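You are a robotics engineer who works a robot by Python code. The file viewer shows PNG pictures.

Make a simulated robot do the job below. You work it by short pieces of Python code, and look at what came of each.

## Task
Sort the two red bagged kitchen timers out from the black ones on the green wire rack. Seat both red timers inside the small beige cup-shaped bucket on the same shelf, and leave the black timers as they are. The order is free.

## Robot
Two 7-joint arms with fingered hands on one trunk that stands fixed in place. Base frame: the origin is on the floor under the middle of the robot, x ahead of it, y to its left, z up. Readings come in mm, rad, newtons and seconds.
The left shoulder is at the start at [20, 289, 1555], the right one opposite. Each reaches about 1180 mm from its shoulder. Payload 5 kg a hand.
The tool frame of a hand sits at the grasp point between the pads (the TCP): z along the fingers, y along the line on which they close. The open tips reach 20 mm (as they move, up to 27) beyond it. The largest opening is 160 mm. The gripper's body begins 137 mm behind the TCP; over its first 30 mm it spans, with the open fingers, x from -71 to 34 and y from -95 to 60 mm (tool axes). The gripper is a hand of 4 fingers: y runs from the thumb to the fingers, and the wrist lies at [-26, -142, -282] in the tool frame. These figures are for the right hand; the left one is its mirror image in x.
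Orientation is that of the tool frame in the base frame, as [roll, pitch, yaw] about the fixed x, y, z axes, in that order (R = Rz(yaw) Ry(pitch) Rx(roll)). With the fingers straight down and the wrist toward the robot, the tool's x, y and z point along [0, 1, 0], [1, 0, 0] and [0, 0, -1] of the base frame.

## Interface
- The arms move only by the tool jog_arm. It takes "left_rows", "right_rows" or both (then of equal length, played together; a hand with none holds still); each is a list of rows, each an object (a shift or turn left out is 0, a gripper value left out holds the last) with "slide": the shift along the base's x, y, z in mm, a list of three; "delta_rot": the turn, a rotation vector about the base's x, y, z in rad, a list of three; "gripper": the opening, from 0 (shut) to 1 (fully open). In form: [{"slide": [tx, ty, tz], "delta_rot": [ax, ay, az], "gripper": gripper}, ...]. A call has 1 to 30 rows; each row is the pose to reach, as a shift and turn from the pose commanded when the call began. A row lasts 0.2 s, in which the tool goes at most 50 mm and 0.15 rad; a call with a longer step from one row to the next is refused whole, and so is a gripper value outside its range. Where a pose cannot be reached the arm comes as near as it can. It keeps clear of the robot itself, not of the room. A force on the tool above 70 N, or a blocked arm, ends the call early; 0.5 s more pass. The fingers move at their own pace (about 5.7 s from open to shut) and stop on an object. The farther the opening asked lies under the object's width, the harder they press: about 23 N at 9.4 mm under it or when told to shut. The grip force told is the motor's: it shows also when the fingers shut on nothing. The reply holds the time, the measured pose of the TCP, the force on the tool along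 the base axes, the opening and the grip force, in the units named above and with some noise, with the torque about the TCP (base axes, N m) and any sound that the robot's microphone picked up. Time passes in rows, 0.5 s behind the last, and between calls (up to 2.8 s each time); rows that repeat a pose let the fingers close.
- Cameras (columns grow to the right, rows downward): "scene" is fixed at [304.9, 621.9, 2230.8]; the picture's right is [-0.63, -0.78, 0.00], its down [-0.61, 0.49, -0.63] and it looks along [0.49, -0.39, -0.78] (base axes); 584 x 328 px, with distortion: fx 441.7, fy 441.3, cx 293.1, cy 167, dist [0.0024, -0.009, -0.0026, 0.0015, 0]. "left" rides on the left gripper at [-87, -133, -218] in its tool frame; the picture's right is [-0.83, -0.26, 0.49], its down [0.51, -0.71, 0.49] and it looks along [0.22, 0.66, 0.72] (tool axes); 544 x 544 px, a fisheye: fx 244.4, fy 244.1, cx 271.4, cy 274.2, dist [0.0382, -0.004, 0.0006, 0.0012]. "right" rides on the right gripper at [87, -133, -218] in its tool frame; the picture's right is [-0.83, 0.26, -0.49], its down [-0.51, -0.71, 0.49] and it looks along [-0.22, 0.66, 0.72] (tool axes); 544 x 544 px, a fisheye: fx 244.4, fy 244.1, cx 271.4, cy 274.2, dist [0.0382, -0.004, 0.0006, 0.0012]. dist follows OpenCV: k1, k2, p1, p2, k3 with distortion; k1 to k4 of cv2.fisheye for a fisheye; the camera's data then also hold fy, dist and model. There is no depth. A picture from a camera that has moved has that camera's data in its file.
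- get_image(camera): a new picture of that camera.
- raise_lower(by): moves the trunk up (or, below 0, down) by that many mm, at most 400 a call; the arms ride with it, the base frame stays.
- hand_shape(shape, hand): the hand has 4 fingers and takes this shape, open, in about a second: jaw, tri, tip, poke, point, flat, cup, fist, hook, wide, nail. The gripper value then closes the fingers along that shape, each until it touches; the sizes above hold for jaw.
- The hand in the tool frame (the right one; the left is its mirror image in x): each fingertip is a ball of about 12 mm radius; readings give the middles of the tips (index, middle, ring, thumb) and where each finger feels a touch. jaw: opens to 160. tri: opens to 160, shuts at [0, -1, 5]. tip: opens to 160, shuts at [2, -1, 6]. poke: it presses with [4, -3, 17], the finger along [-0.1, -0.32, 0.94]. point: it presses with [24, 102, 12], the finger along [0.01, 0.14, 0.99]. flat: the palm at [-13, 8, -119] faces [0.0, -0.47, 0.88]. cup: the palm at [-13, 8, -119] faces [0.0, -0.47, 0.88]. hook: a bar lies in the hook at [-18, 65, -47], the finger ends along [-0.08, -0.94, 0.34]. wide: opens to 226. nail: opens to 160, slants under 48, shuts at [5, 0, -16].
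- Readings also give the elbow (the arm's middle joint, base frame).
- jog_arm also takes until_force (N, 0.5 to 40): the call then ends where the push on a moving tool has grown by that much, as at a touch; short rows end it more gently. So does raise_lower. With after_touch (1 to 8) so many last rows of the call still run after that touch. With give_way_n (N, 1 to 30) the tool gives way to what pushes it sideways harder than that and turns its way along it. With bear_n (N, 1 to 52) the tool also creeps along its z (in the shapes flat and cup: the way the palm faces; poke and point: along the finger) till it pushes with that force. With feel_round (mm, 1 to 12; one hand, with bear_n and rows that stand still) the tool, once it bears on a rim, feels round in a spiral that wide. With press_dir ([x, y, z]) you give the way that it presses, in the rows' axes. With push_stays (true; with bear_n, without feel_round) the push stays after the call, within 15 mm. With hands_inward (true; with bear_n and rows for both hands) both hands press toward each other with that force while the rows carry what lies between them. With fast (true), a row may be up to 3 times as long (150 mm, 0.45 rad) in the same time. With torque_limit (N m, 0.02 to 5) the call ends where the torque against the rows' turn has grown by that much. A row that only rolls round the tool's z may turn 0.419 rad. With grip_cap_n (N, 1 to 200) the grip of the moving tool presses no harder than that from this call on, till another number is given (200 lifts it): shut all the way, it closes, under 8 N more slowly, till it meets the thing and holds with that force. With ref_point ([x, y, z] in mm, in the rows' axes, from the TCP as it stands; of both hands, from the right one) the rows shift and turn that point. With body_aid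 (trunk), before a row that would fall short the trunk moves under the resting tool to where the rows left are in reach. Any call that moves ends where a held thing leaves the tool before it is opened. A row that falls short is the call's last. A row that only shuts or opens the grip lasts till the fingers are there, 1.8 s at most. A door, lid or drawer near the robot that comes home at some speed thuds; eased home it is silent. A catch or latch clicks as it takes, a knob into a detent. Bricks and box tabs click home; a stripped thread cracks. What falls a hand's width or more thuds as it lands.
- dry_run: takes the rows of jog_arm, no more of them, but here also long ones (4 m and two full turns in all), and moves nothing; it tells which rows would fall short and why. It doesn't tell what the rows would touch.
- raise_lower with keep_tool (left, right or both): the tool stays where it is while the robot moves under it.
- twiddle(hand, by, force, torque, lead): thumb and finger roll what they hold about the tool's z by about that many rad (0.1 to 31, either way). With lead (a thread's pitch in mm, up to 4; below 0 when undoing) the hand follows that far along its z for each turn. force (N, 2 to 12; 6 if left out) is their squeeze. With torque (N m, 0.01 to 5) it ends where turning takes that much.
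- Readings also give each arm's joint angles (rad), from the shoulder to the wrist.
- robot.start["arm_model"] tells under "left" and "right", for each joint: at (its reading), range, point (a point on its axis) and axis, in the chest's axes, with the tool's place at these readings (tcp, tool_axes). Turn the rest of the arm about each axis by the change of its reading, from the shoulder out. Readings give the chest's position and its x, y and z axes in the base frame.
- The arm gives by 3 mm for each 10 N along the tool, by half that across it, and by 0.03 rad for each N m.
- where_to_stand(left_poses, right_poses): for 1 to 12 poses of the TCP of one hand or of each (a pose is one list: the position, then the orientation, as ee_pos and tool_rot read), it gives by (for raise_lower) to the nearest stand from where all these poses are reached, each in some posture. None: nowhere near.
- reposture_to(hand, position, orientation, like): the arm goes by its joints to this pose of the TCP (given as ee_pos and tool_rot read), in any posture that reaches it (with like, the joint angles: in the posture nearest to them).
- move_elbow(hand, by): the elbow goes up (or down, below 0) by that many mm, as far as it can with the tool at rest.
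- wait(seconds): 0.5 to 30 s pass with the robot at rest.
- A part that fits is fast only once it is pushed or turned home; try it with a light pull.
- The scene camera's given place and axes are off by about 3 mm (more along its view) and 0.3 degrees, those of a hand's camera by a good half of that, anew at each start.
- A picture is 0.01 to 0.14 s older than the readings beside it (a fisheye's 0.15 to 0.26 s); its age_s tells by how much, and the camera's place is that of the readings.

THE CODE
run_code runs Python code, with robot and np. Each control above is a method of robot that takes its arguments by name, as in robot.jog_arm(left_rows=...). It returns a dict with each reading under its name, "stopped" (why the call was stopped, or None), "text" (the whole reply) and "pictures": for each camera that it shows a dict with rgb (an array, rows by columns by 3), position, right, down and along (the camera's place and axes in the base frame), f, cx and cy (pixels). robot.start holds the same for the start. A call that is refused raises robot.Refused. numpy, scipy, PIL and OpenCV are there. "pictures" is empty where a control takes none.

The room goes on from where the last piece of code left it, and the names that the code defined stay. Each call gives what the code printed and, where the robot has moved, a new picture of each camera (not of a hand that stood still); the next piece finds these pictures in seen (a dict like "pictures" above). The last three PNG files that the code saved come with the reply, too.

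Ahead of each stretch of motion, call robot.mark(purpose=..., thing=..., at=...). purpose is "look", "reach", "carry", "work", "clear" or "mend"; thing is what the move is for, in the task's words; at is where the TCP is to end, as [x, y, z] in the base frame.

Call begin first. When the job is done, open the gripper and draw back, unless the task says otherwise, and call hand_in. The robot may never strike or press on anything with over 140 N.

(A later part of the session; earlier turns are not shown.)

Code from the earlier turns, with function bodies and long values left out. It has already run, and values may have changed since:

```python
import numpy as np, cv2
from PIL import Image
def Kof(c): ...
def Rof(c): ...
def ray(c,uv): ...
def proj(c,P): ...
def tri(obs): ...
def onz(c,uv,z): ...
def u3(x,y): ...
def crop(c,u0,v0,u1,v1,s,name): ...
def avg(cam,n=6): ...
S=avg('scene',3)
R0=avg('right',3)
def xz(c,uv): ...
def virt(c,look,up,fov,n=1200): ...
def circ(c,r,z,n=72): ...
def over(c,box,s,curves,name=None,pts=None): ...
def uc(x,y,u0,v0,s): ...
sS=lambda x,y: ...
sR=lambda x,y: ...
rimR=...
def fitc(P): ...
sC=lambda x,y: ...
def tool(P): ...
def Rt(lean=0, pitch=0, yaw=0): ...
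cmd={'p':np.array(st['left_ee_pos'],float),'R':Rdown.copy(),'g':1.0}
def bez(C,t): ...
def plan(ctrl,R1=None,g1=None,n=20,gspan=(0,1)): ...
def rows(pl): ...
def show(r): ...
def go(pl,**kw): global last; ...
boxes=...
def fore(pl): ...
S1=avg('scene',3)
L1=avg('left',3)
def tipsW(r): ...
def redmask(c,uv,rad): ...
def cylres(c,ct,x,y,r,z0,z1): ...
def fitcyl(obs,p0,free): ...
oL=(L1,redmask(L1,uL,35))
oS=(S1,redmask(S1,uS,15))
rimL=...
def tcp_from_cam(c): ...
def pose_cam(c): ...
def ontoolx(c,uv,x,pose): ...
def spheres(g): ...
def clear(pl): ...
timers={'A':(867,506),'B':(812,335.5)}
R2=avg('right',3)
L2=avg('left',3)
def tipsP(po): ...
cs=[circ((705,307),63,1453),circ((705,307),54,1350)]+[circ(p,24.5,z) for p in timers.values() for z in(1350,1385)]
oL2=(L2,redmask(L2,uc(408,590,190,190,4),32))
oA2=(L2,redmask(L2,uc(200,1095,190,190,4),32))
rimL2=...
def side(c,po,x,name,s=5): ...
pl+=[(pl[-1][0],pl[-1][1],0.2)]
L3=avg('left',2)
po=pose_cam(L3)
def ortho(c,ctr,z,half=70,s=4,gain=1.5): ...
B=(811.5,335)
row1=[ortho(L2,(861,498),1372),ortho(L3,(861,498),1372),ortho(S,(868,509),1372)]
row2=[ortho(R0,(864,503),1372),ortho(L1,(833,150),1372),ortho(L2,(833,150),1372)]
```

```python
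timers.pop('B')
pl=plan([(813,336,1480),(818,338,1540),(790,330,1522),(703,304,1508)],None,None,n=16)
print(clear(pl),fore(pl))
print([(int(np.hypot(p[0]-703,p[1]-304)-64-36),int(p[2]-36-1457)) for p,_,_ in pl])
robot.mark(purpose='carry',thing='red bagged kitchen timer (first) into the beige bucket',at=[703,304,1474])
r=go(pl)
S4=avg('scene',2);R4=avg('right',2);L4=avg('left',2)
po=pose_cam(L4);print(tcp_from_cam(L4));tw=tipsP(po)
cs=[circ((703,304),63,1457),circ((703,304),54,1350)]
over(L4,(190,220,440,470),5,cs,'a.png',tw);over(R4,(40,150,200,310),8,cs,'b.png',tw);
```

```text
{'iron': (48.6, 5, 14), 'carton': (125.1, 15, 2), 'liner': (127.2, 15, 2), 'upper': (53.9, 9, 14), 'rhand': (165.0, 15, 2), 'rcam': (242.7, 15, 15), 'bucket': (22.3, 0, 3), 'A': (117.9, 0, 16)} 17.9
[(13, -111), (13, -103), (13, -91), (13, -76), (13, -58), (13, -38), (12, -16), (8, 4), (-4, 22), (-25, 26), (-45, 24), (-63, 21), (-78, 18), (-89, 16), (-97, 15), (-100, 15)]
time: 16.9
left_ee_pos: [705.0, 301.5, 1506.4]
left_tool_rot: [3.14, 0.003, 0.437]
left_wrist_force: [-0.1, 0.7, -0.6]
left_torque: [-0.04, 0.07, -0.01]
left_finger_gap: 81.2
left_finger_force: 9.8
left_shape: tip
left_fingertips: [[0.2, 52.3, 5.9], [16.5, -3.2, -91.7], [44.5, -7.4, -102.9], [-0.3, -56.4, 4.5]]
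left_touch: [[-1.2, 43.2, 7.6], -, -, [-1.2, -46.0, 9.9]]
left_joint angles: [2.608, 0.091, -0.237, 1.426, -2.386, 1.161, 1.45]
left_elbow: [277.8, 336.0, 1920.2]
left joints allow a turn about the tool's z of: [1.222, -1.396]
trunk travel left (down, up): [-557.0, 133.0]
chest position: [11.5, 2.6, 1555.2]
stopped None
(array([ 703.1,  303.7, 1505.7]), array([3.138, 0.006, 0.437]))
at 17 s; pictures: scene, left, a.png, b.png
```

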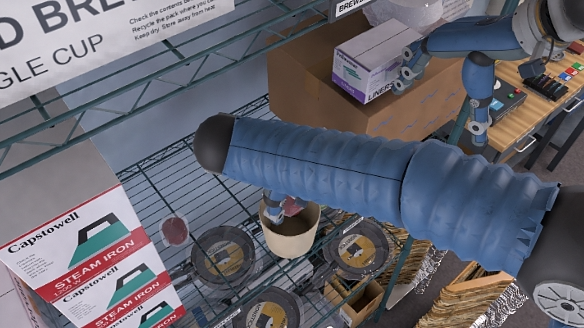

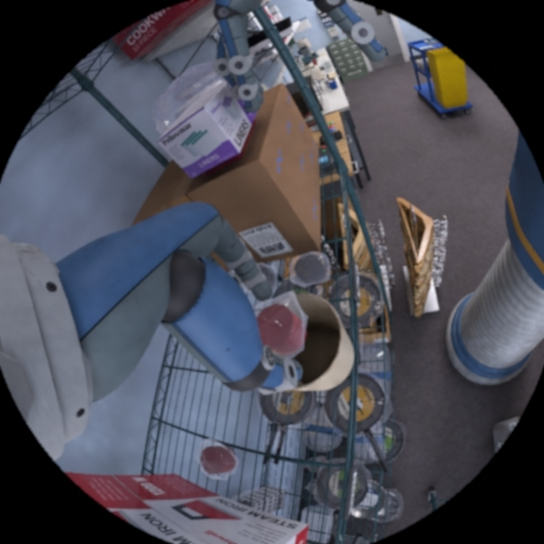

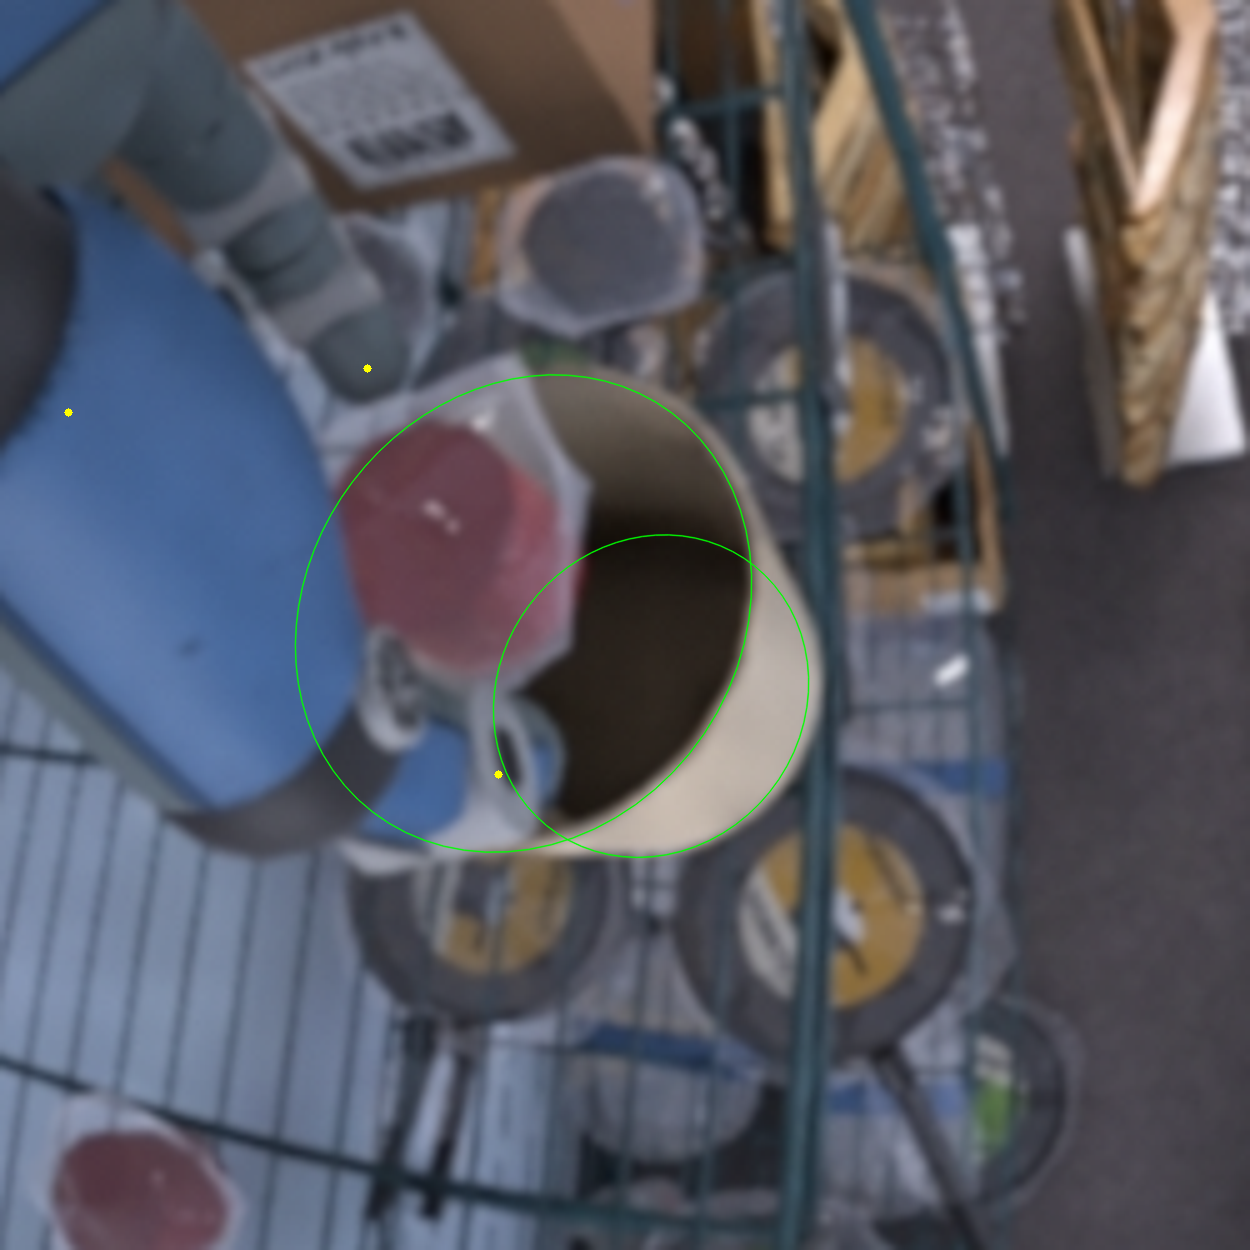

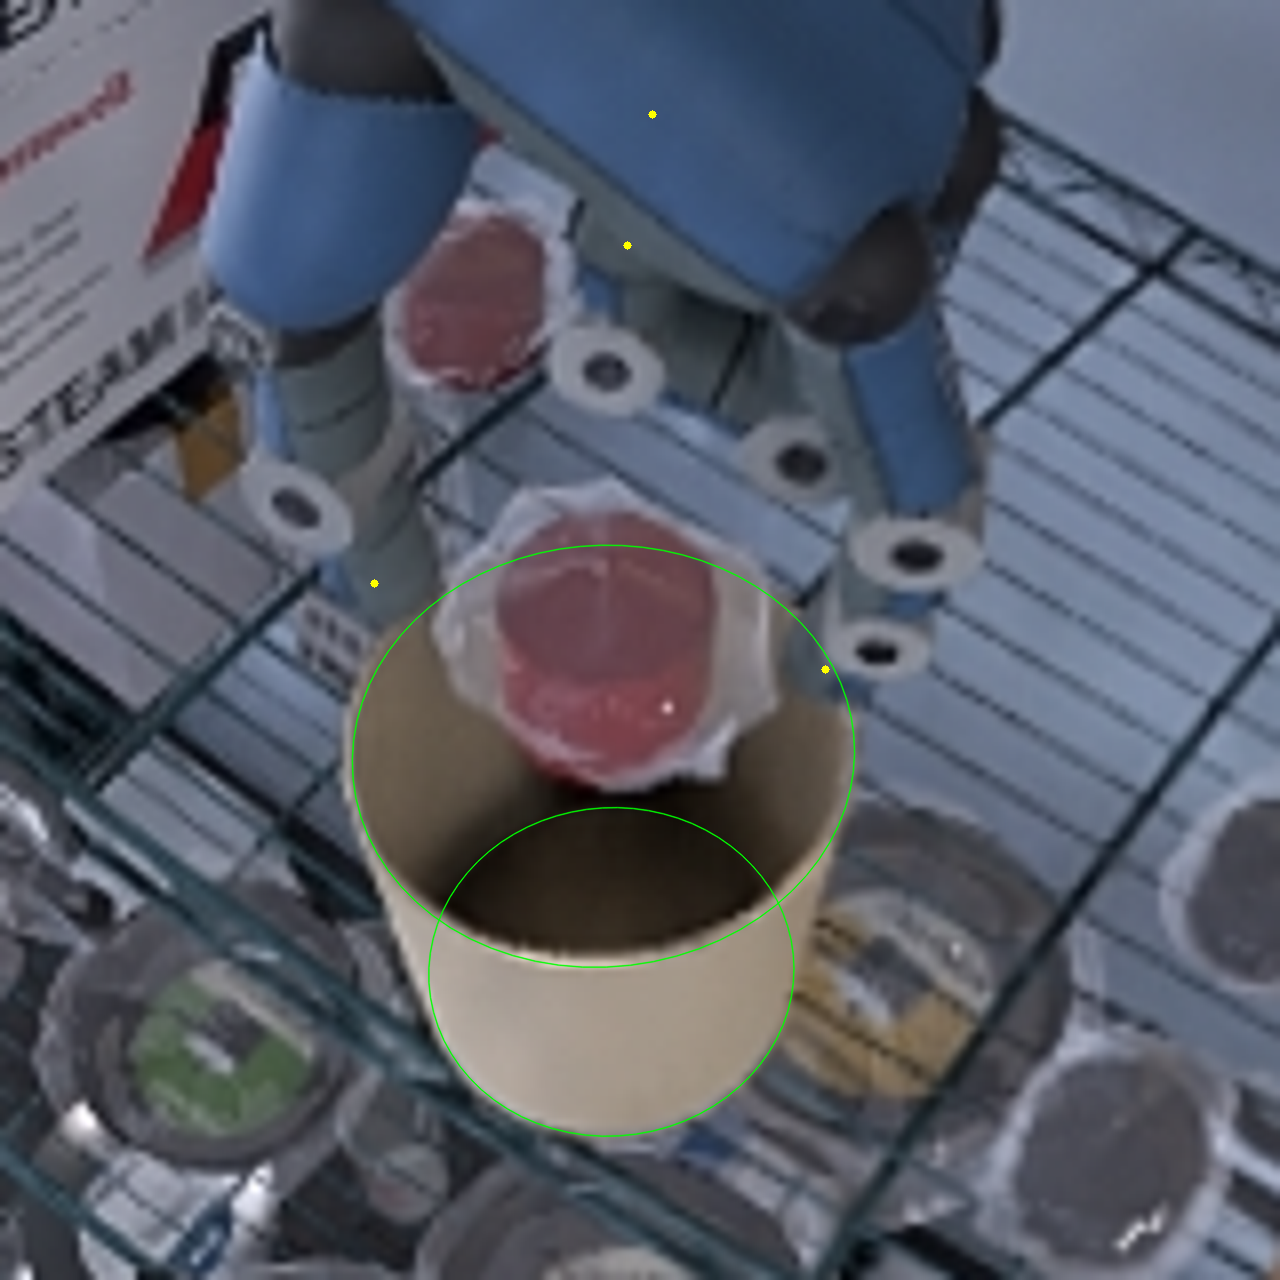

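```python
cmd['p']=np.array([704,302.6,1506.])
pl=plan([(703.6,303,1475)],None,None,n=7)
r=go(pl,until_force=2.5)
R5=avg('right',2);L5=avg('left',2)
po=pose_cam(L5);print(tcp_from_cam(L5));tw=tipsP(po)
over(L5,(190,220,440,470),4,cs,'a.png',tw);over(R5,(40,150,200,310),6,cs,'b.png',tw);
```

```text
time: 18.8
left_ee_pos: [701.7, 303.6, 1476.1]
left_tool_rot: [-3.14, 0.0, 0.434]
left_wrist_force: [0.4, 0.3, -0.4]
left_torque: [-0.02, 0.01, 0.02]
left_finger_gap: 81.3
left_finger_force: 10.1
left_shape: tip
left_fingertips: [[0.2, 52.3, 5.9], [16.5, -3.2, -91.7], [44.5, -7.4, -102.9], [0.4, -55.6, 3.9]]
left_touch: [[-0.7, 42.7, 7.7], -, -, [-1.1, -45.0, 9.0]]
left_joint angles: [2.59, 0.094, -0.237, 1.471, -2.367, 1.112, 1.398]
left_elbow: [282.9, 337.3, 1914.5]
left joints allow a turn about the tool's z of: [1.222, -1.396]
trunk travel left (down, up): [-557.0, 133.0]
chest position: [11.7, 2.8, 1555.2]
stopped None
(array([ 700.8,  305.5, 1475.3]), array([-3.14e+00,  1.00e-03,  4.36e-01]))
at 19 s; pictures: scene, left, a.png, b.png
```

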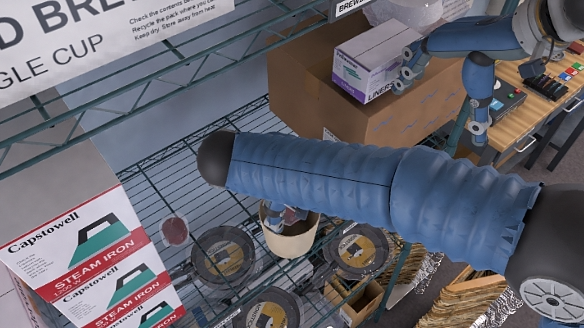

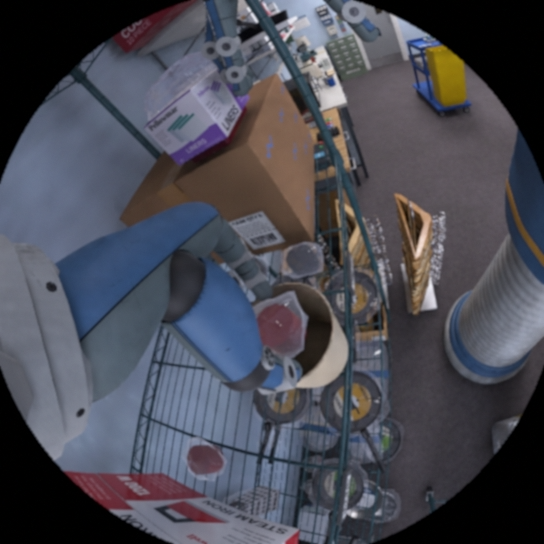

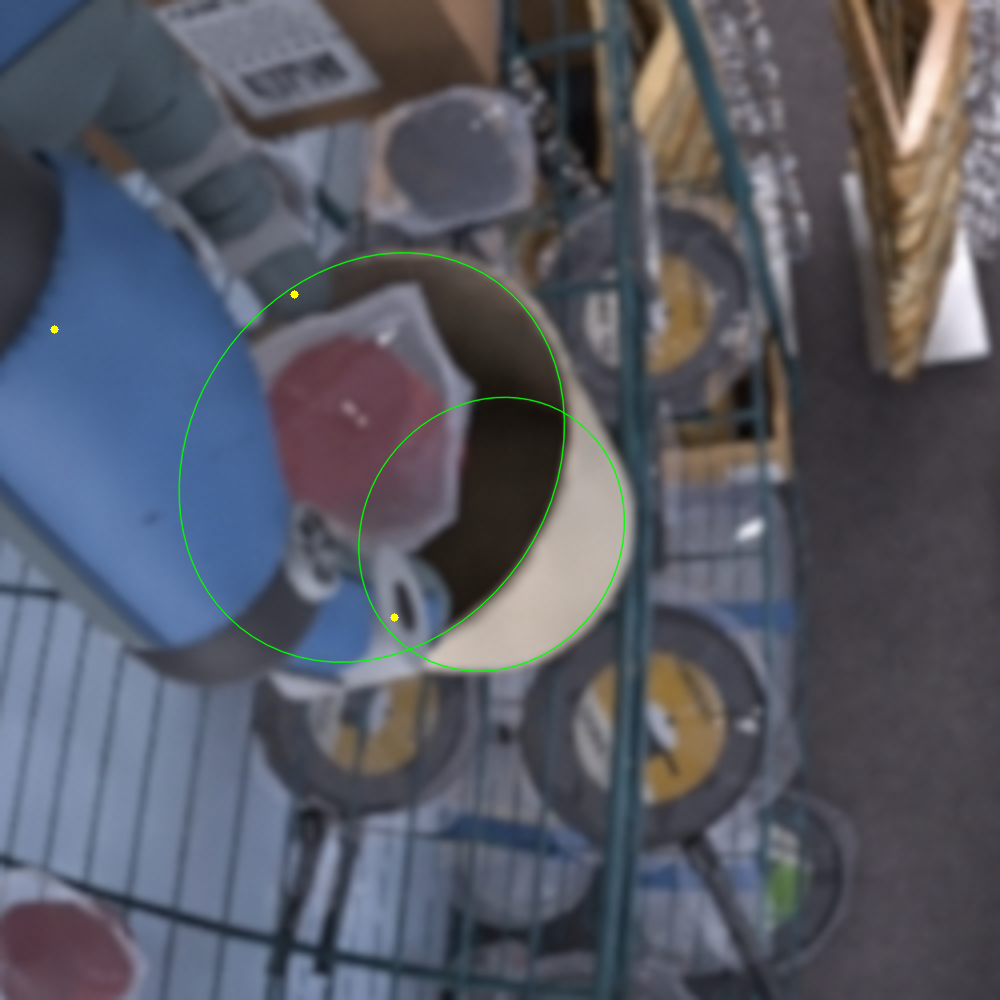

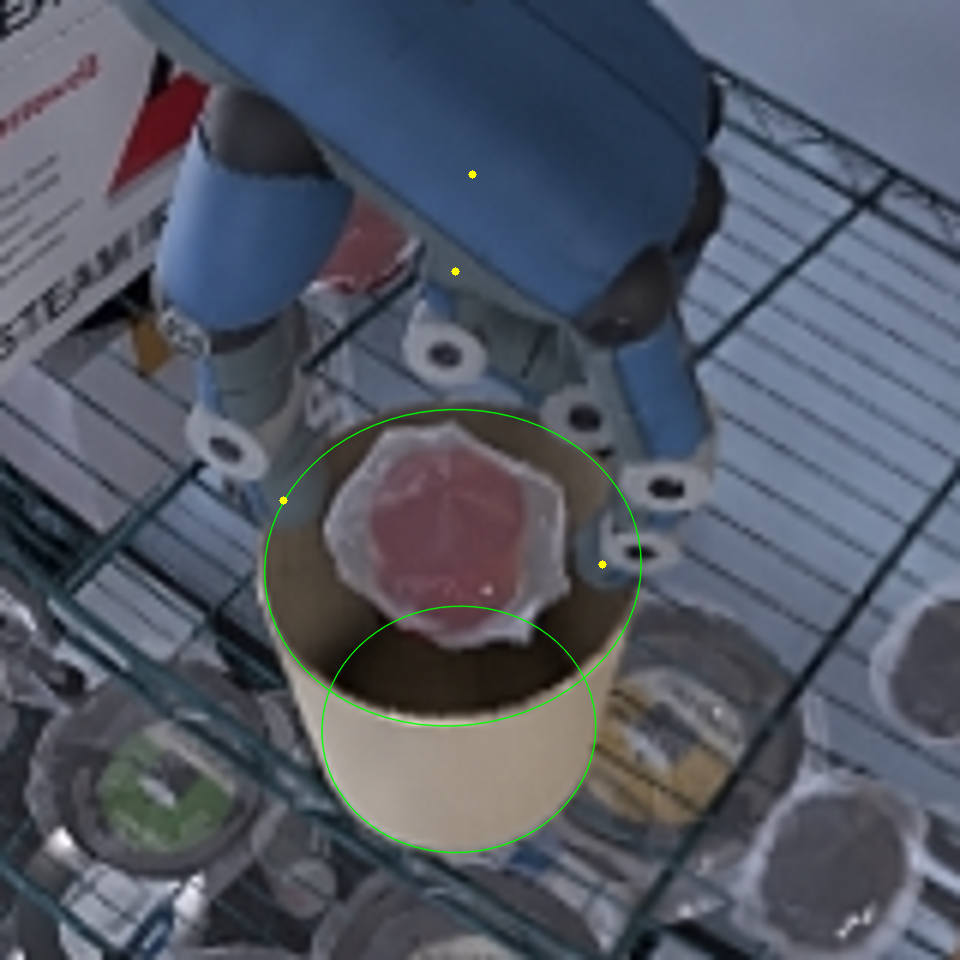

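```python
robot.mark(purpose='clear',thing='red bagged kitchen timer (first)',at=[702,304,1475])
r=go([(cmd['p'],cmd['R'],0.62)])
R6=avg('right',2);L6=avg('left',2);S6=avg('scene',2)
po=pose_cam(L6);print(tcp_from_cam(L6));tw=tipsP(po)
over(L6,(160,240,410,490),4,cs,'a.png',tw);over(R6,(40,150,200,310),6,cs,'b.png',tw);
```

```text
time: 20.4
left_ee_pos: [701.6, 303.5, 1476.5]
left_tool_rot: [-3.14, 0.0, 0.434]
left_wrist_force: [0.3, -0.8, -0.6]
left_mean force: [-0.01, 0.13, -0.26]
left_torque: [-0.02, 0.02, -0.01]
left_finger_gap: 99.1
left_finger_force: 0.0
left_shape: tip
left_fingertips: [[-0.2, 60.9, 6.1], [15.2, -5.5, -74.3], [44.7, -10.9, -86.4], [0.3, -63.6, 5.1]]
left_joint angles: [2.59, 0.094, -0.237, 1.471, -2.367, 1.112, 1.398]
left_elbow: [282.9, 337.3, 1914.5]
left joints allow a turn about the tool's z of: [1.222, -1.396]
trunk travel left (down, up): [-557.0, 133.0]
chest position: [11.5, 2.6, 1555.2]
stopped None
(array([ 700.8,  305.5, 1475.6]), array([-3.14 ,  0.   ,  0.436]))
at 20 s; pictures: scene, left, a.png, b.png
```

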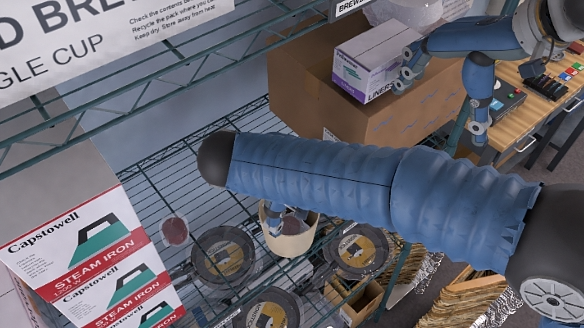

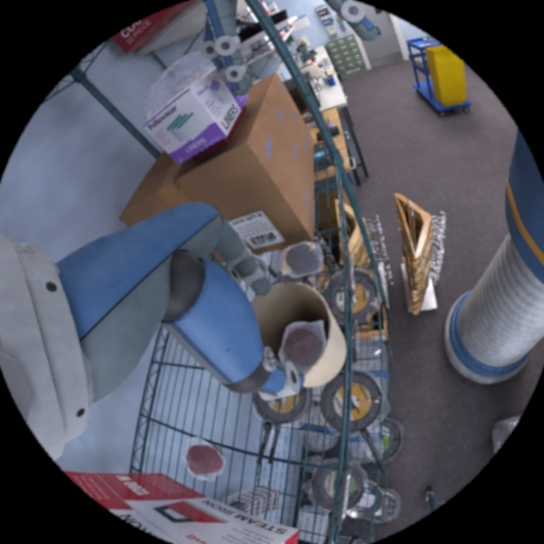

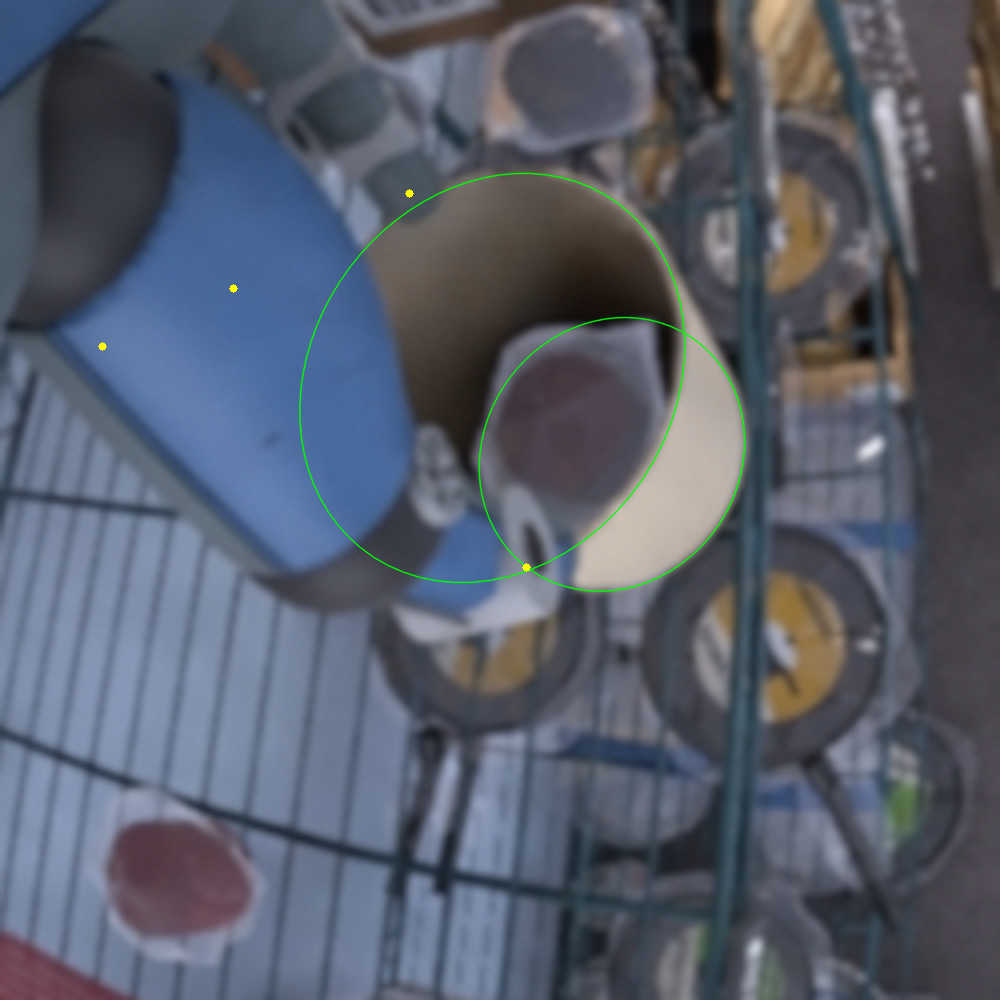

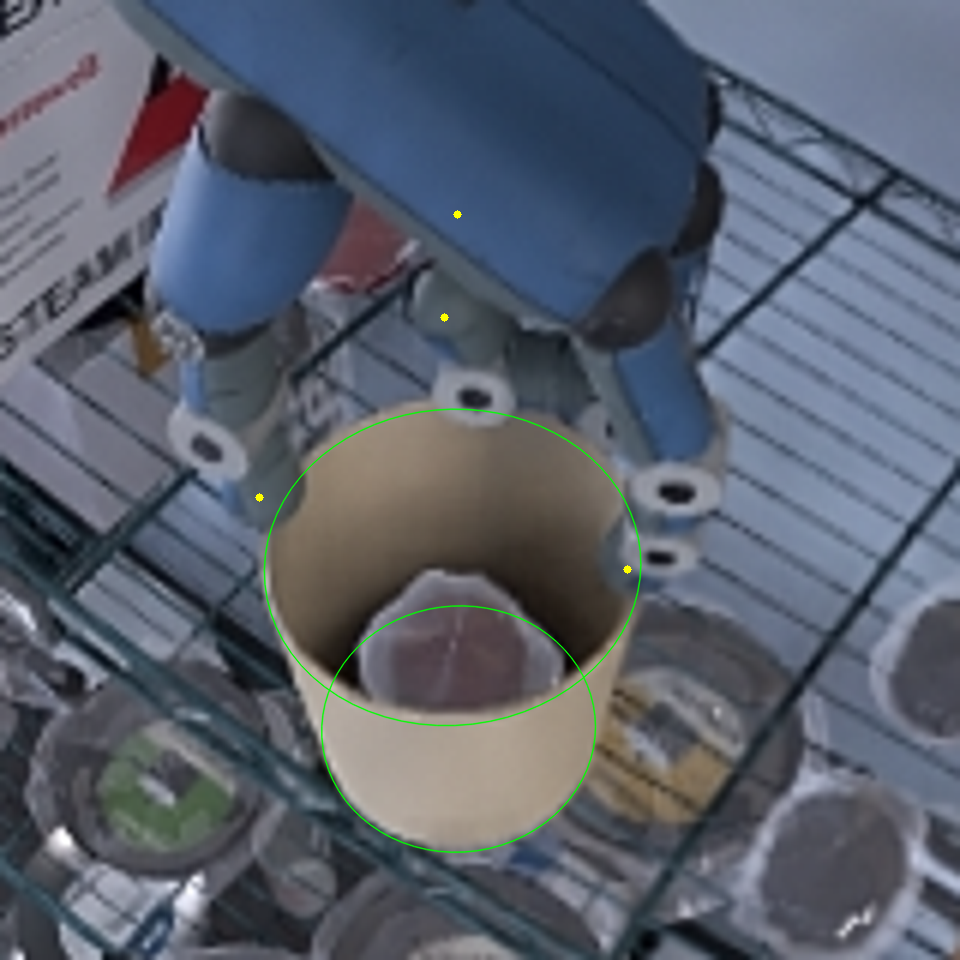

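```python
print(fitcyl([(L6,redmask(L6,uc(180,878,160,240,4),25))],[863,500,24,1350,1385],[0,1,2]))
RA=Rt(14,0,-15); timers['A']=(863,501); boxes['iron'][0][1]=575
cmd['p']=np.array([701.3,304.5,1476.])
pl=plan([(701,306,1520),(780,400,1500),(863,500,1500),(863,500,1422)],RA,0.70,n=18)
c=clear(pl);print(c,fore(pl))
d=robot.dry_run(left_rows=rows(pl+[(np.array([863,500,1380.]),RA,None)]))['text'];print(d)
if d.startswith('every') and c['iron'][0]>8:
    robot.mark(purpose='reach',thing='red bagged kitchen timer (second)',at=[863,501,1380])
    r=go(pl)
    R7=avg('right',2);L7=avg('left',2);S7=avg('scene',2)
    po=pose_cam(L7);print(tcp_from_cam(L7));tw=tipsP(po)
    cs=[circ((703,304),63,1457)]+[circ((863,501),24.3,z) for z in(1350,1385)]
    over(L7,(160,220,410,470),4,cs,'a.png',tw);over(S7,(90,110,290,290),6,cs,'b.png',tw);over(R7,(20,70,220,270),5,cs,'c.png',tw);
```

```text
(array([ 862.7,  500.7,   23.2, 1350. , 1385. ]), 0.6)
{'iron': (11.9, 12, 14), 'carton': (125.9, 0, 2), 'liner': (134.4, 0, 2), 'upper': (66.7, 6, 14), 'rhand': (171.4, 0, 7), 'rcam': (246.9, 2, 15), 'bucket': (6.6, 0, 0), 'A': (40.5, 17, 1)} 34.0
every row is in reach
left fingertips at the last pose, as now bent (base frame): [[924.0, 485.0, 1375.0], [858.0, 498.0, 1456.0], [860.0, 524.0, 1476.0], [803.0, 517.0, 1376.0]]
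time: 24.6
left_ee_pos: [865.6, 497.7, 1422.7]
left_tool_rot: [-3.14, -0.244, 1.31]
left_wrist_force: [-0.5, -0.7, 1.3]
left_torque: [0.0, -0.01, 0.01]
left_finger_gap: 111.3
left_finger_force: 0.1
left_shape: tip
left_fingertips: [[0.1, 67.4, 7.6], [15.2, -5.5, -74.3], [44.7, -10.9, -86.4], [-0.6, -70.0, 4.9]]
left_joint angles: [2.353, 0.0, -0.497, 1.292, -2.213, 0.588, 1.899]
left_elbow: [357.7, 305.5, 1846.8]
left joints allow a turn about the tool's z of: [0.873, -0.698]
trunk travel left (down, up): [-557.0, 133.0]
chest position: [12.0, 3.6, 1552.5]
stopped None
(array([ 864.1,  498.7, 1421. ]), array([ 3.141, -0.244,  1.311]))
at 25 s; pictures: scene, left, a.png, b.png, c.png
```

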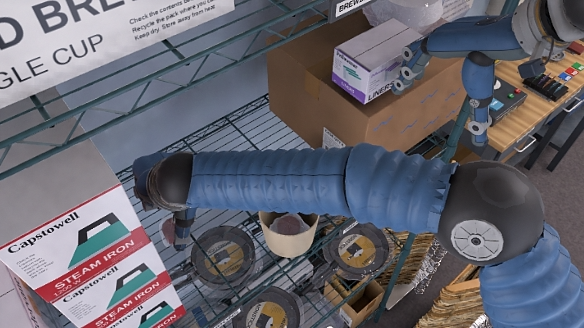

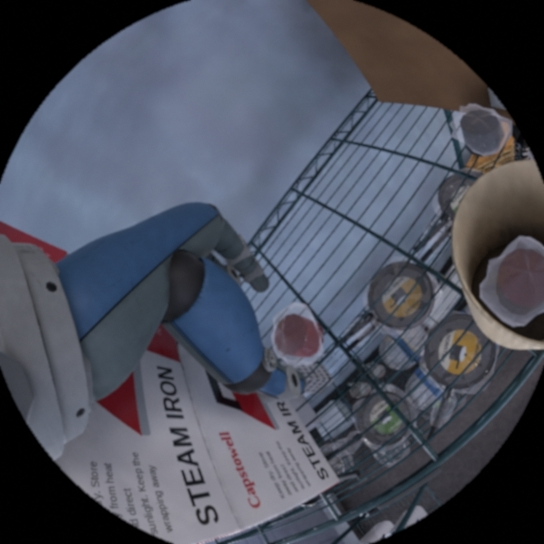

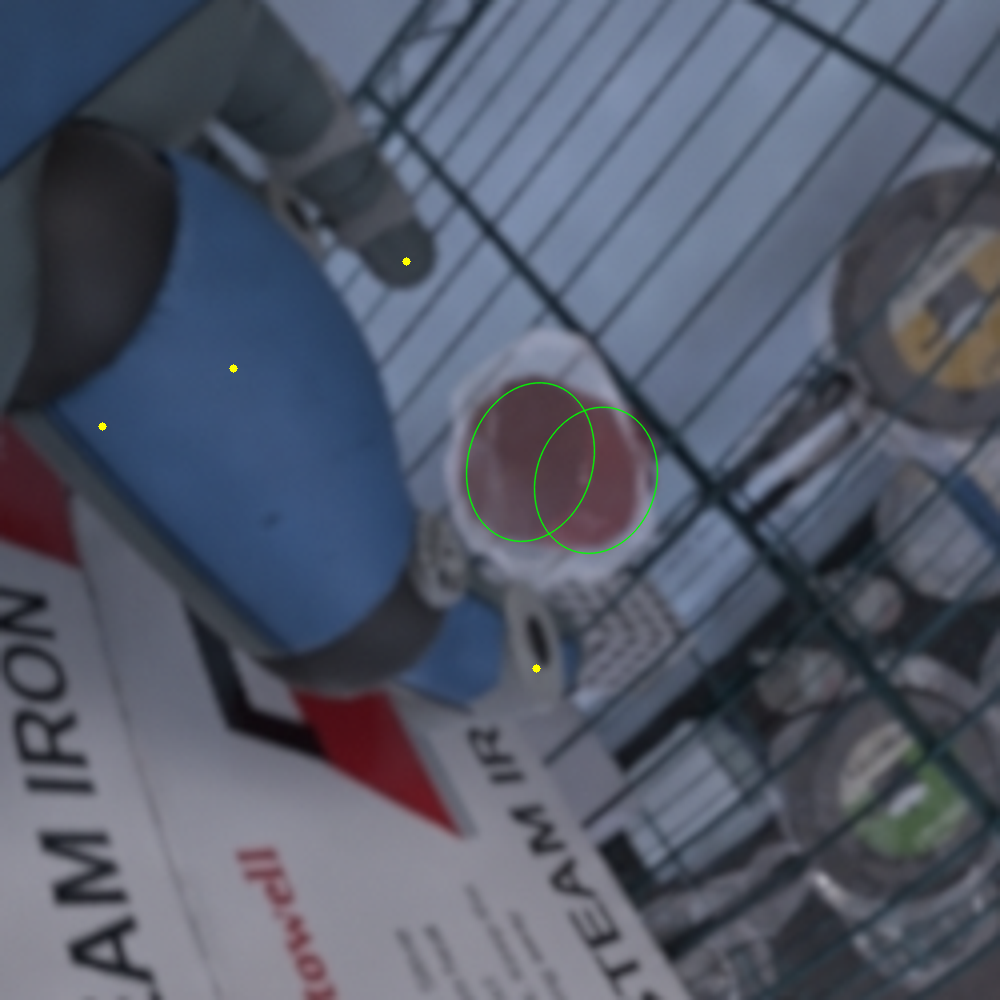

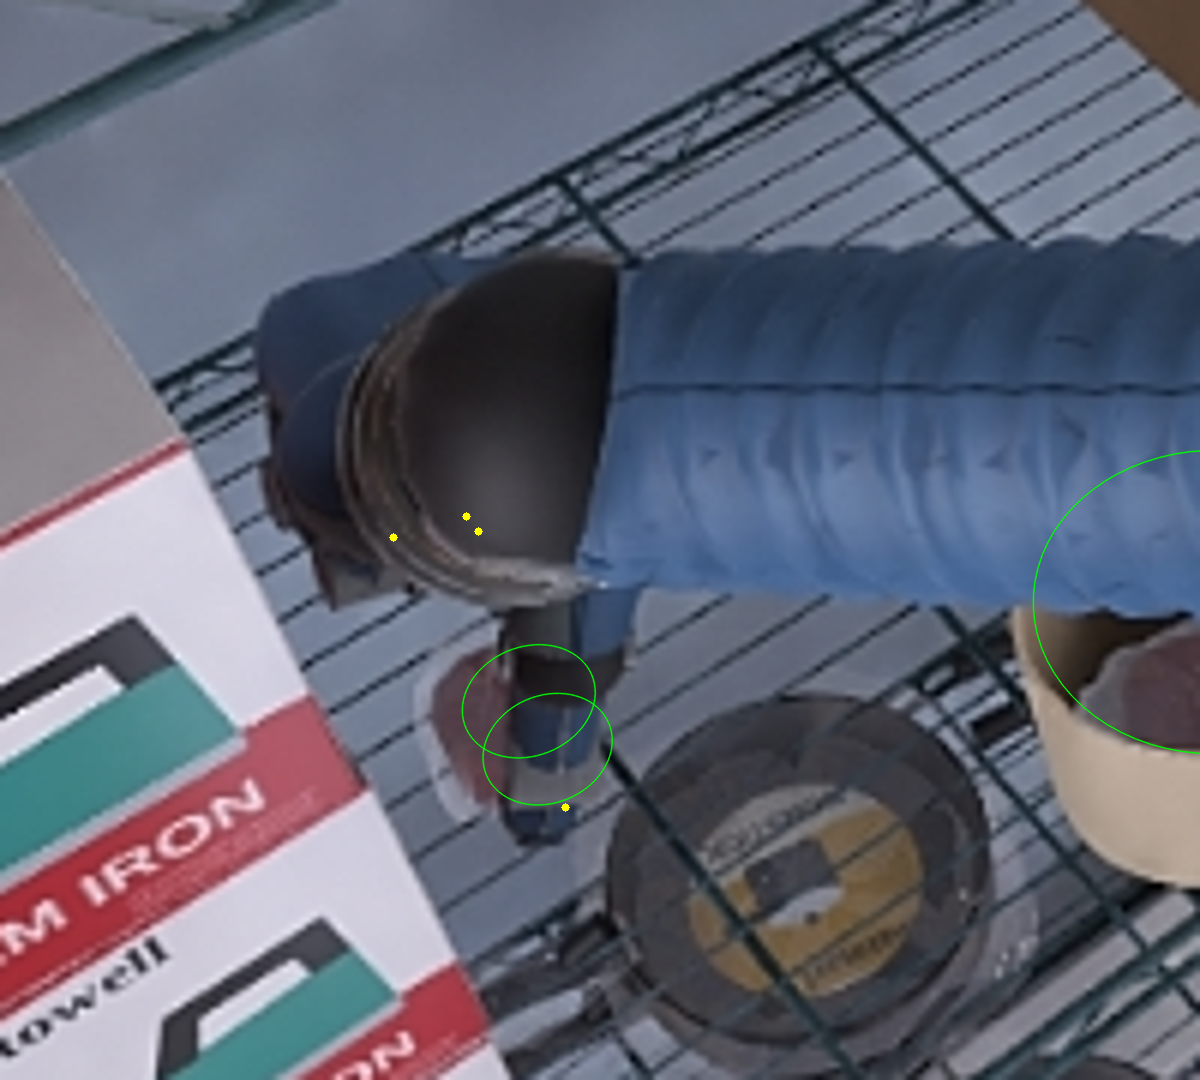

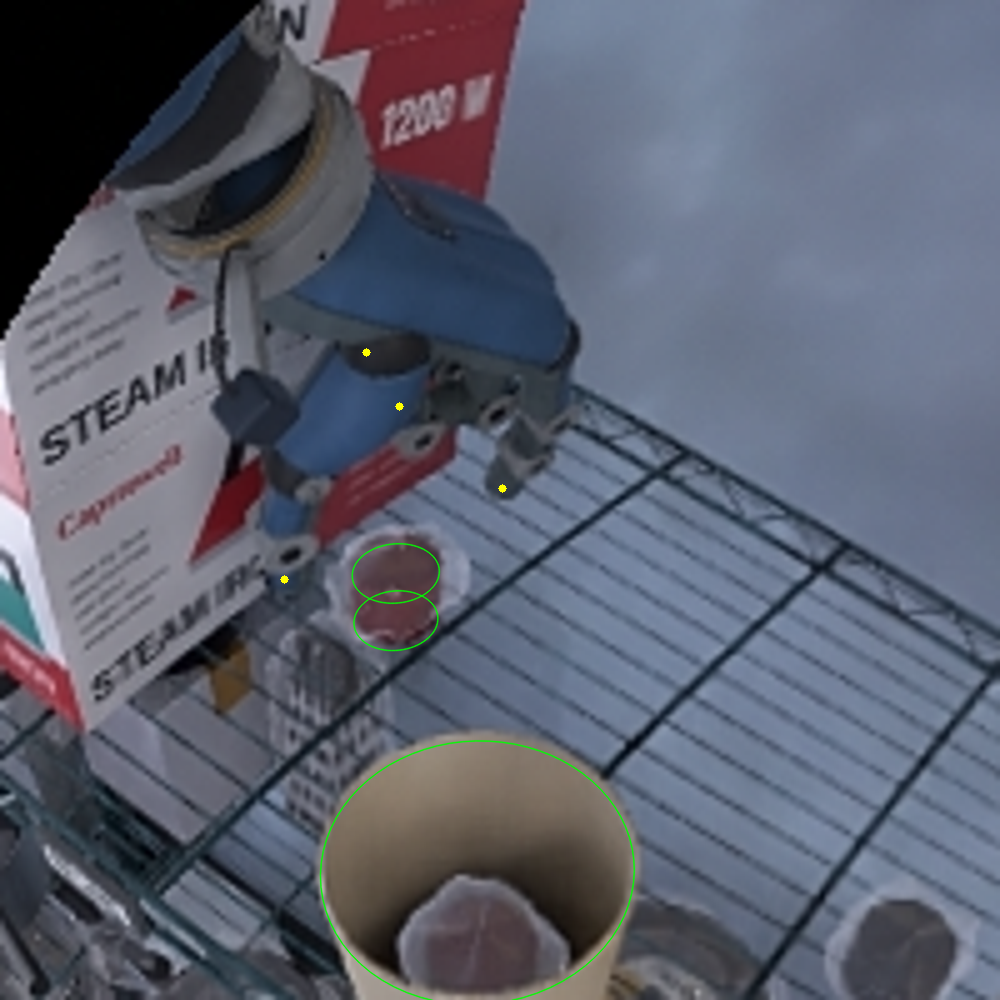

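```python
print(fitcyl([(L7,redmask(L7,uc(555,465,160,220,4),32))],[863,501,24,1350,1385],[0,1,2]))
cmd['p']=np.array([864.7,498.2,1421.7])
pl=plan([(865.3,500.3,1410),(865.3,500.3,1380.5)],None,None,n=6)
r=go(pl,until_force=4)
if r['stopped'] is None:
    r=go([(cmd['p'],cmd['R'],0.2)],grip_cap_n=10)
L8=avg('left',2);po=pose_cam(L8);over(L8,(190,220,390,420),5,cs,'a.png',tipsP(po));
```

```text
(array([ 865.2,  501.7,   24.3, 1350. , 1385. ]), 0.48)
time: 27.0
left_ee_pos: [865.8, 500.4, 1379.4]
left_tool_rot: [-3.14, -0.244, 1.308]
left_wrist_force: [0.0, -0.1, -0.3]
left_torque: [0.04, -0.01, 0.0]
left_finger_gap: 111.3
left_finger_force: 0.0
left_shape: tip
left_fingertips: [[0.1, 67.4, 7.6], [15.2, -5.5, -74.3], [44.7, -10.9, -86.4], [-0.6, -70.0, 4.9]]
left_joint angles: [2.318, 0.024, -0.463, 1.318, -2.168, 0.524, 1.827]
left_elbow: [368.4, 316.5, 1833.3]
left joints allow a turn about the tool's z of: [0.873, -0.873]
trunk travel left (down, up): [-557.0, 133.0]
chest position: [11.9, 3.8, 1552.5]
stopped None
time: 29.1
left_ee_pos: [865.9, 500.5, 1379.7]
left_tool_rot: [-3.14, -0.244, 1.308]
left_wrist_force: [0.3, 0.0, 0.2]
left_mean force: [-0.32, 0.06, 0.15]
left_torque: [0.04, 0.0, -0.03]
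left_finger_gap: 82.6
left_finger_force: 10.3
left_shape: tip
left_fingertips: [[-0.3, 52.9, 6.0], [16.2, -4.5, -92.5], [45.4, -6.3, -103.4], [-0.2, -56.0, 3.3]]
left_touch: [[1.1, 44.2, 8.0], -, -, [-0.5, -45.2, 7.7]]
left_joint angles: [2.318, 0.024, -0.464, 1.316, -2.168, 0.525, 1.827]
left_elbow: [368.4, 316.5, 1833.3]
left joints allow a turn about the tool's z of: [0.873, -0.873]
trunk travel left (down, up): [-557.0, 133.0]
chest position: [12.0, 3.7, 1552.5]
stopped None
at 29 s; pictures: scene, left, a.png
```

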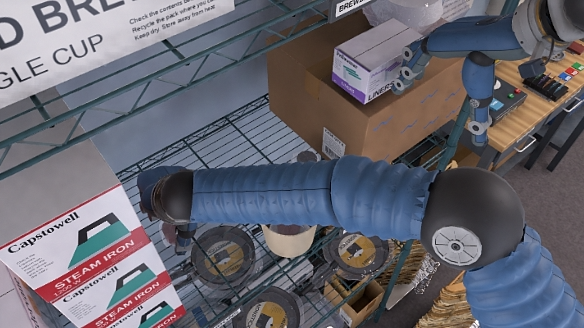

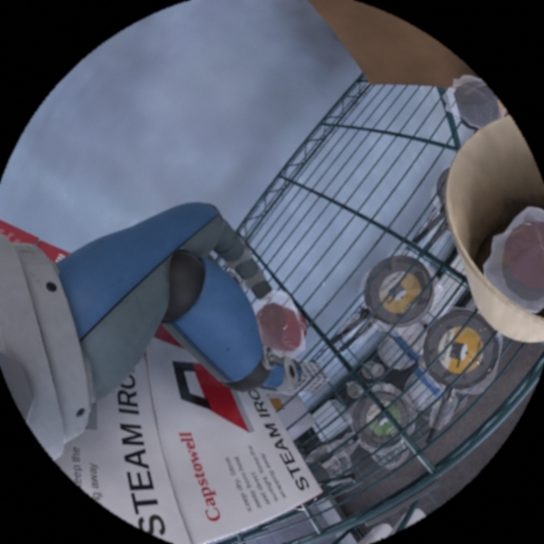

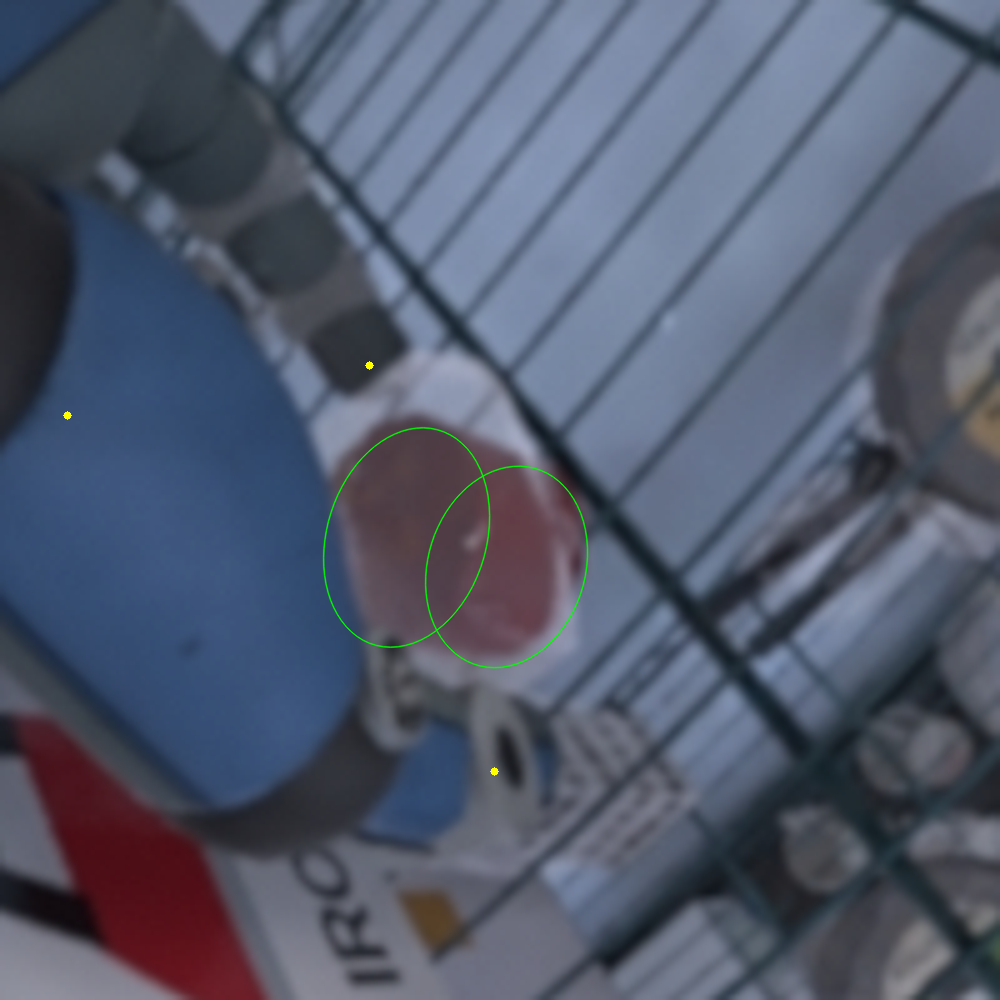

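```python
timers.pop('A')
cmd['p']=np.array([865.5,500.8,1379.5])
pl=plan([(865,498,1480),(830,440,1535),(740,345,1512),(703,303,1503)],None,None,n=17)
print(clear(pl),fore(pl))
print([(int(np.hypot(p[0]-703,p[1]-304)-64-45),int(p[2]-31-1457)) for p,_,_ in pl])
robot.mark(purpose='carry',thing='red bagged kitchen timer (second) into the beige bucket',at=[703,303,1475])
r=go(pl)
R9=avg('right',2);L9=avg('left',2);S9=avg('scene',2)
po=pose_cam(L9);print(tcp_from_cam(L9));tw=tipsP(po)
cs=[circ((703,304),63,1457),circ((703,304),54,1350)]
over(L9,(190,220,440,470),4,cs,'a.png',tw);over(S9,(210,120,370,280),6,cs,'b.png',tw);
```

```text
{'iron': (18.9, 0, 13), 'carton': (135.4, 16, 7), 'liner': (135.5, 16, 7), 'upper': (64.2, 9, 14), 'rhand': (106.9, 16, 15), 'rcam': (115.8, 16, 14), 'bucket': (37.8, 12, 0)} 38.3
[(146, -105), (145, -95), (143, -81), (138, -62), (130, -41), (115, -20), (94, -2), (68, 10), (40, 18), (12, 23), (-15, 24), (-40, 23), (-63, 21), (-82, 19), (-97, 17), (-106, 15), (-108, 15)]
time: 33.7
left_ee_pos: [701.2, 304.3, 1504.4]
left_tool_rot: [-3.14, -0.244, 1.308]
left_wrist_force: [-1.1, -0.3, -0.9]
left_torque: [0.0, 0.0, -0.02]
left_finger_gap: 82.5
left_finger_force: 10.3
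left_shape: tip
left_fingertips: [[-0.3, 52.9, 6.0], [16.0, -3.1, -93.1], [46.5, -7.7, -103.0], [-0.2, -56.0, 3.3]]
left_touch: [[0.8, 43.6, 8.4], -, -, [-1.1, -44.7, 7.1]]
left_joint angles: [2.829, -0.291, -0.271, 1.855, -2.265, 0.464, 2.059]
left_elbow: [184.6, 167.7, 1954.2]
left joints allow a turn about the tool's z of: [2.269, -0.175]
trunk travel left (down, up): [-557.0, 133.0]
chest position: [10.6, 0.4, 1554.1]
stopped None
(array([ 700.6,  305.1, 1503.8]), array([-3.14 , -0.248,  1.309]))
at 34 s; pictures: scene, left, a.png, b.png
```

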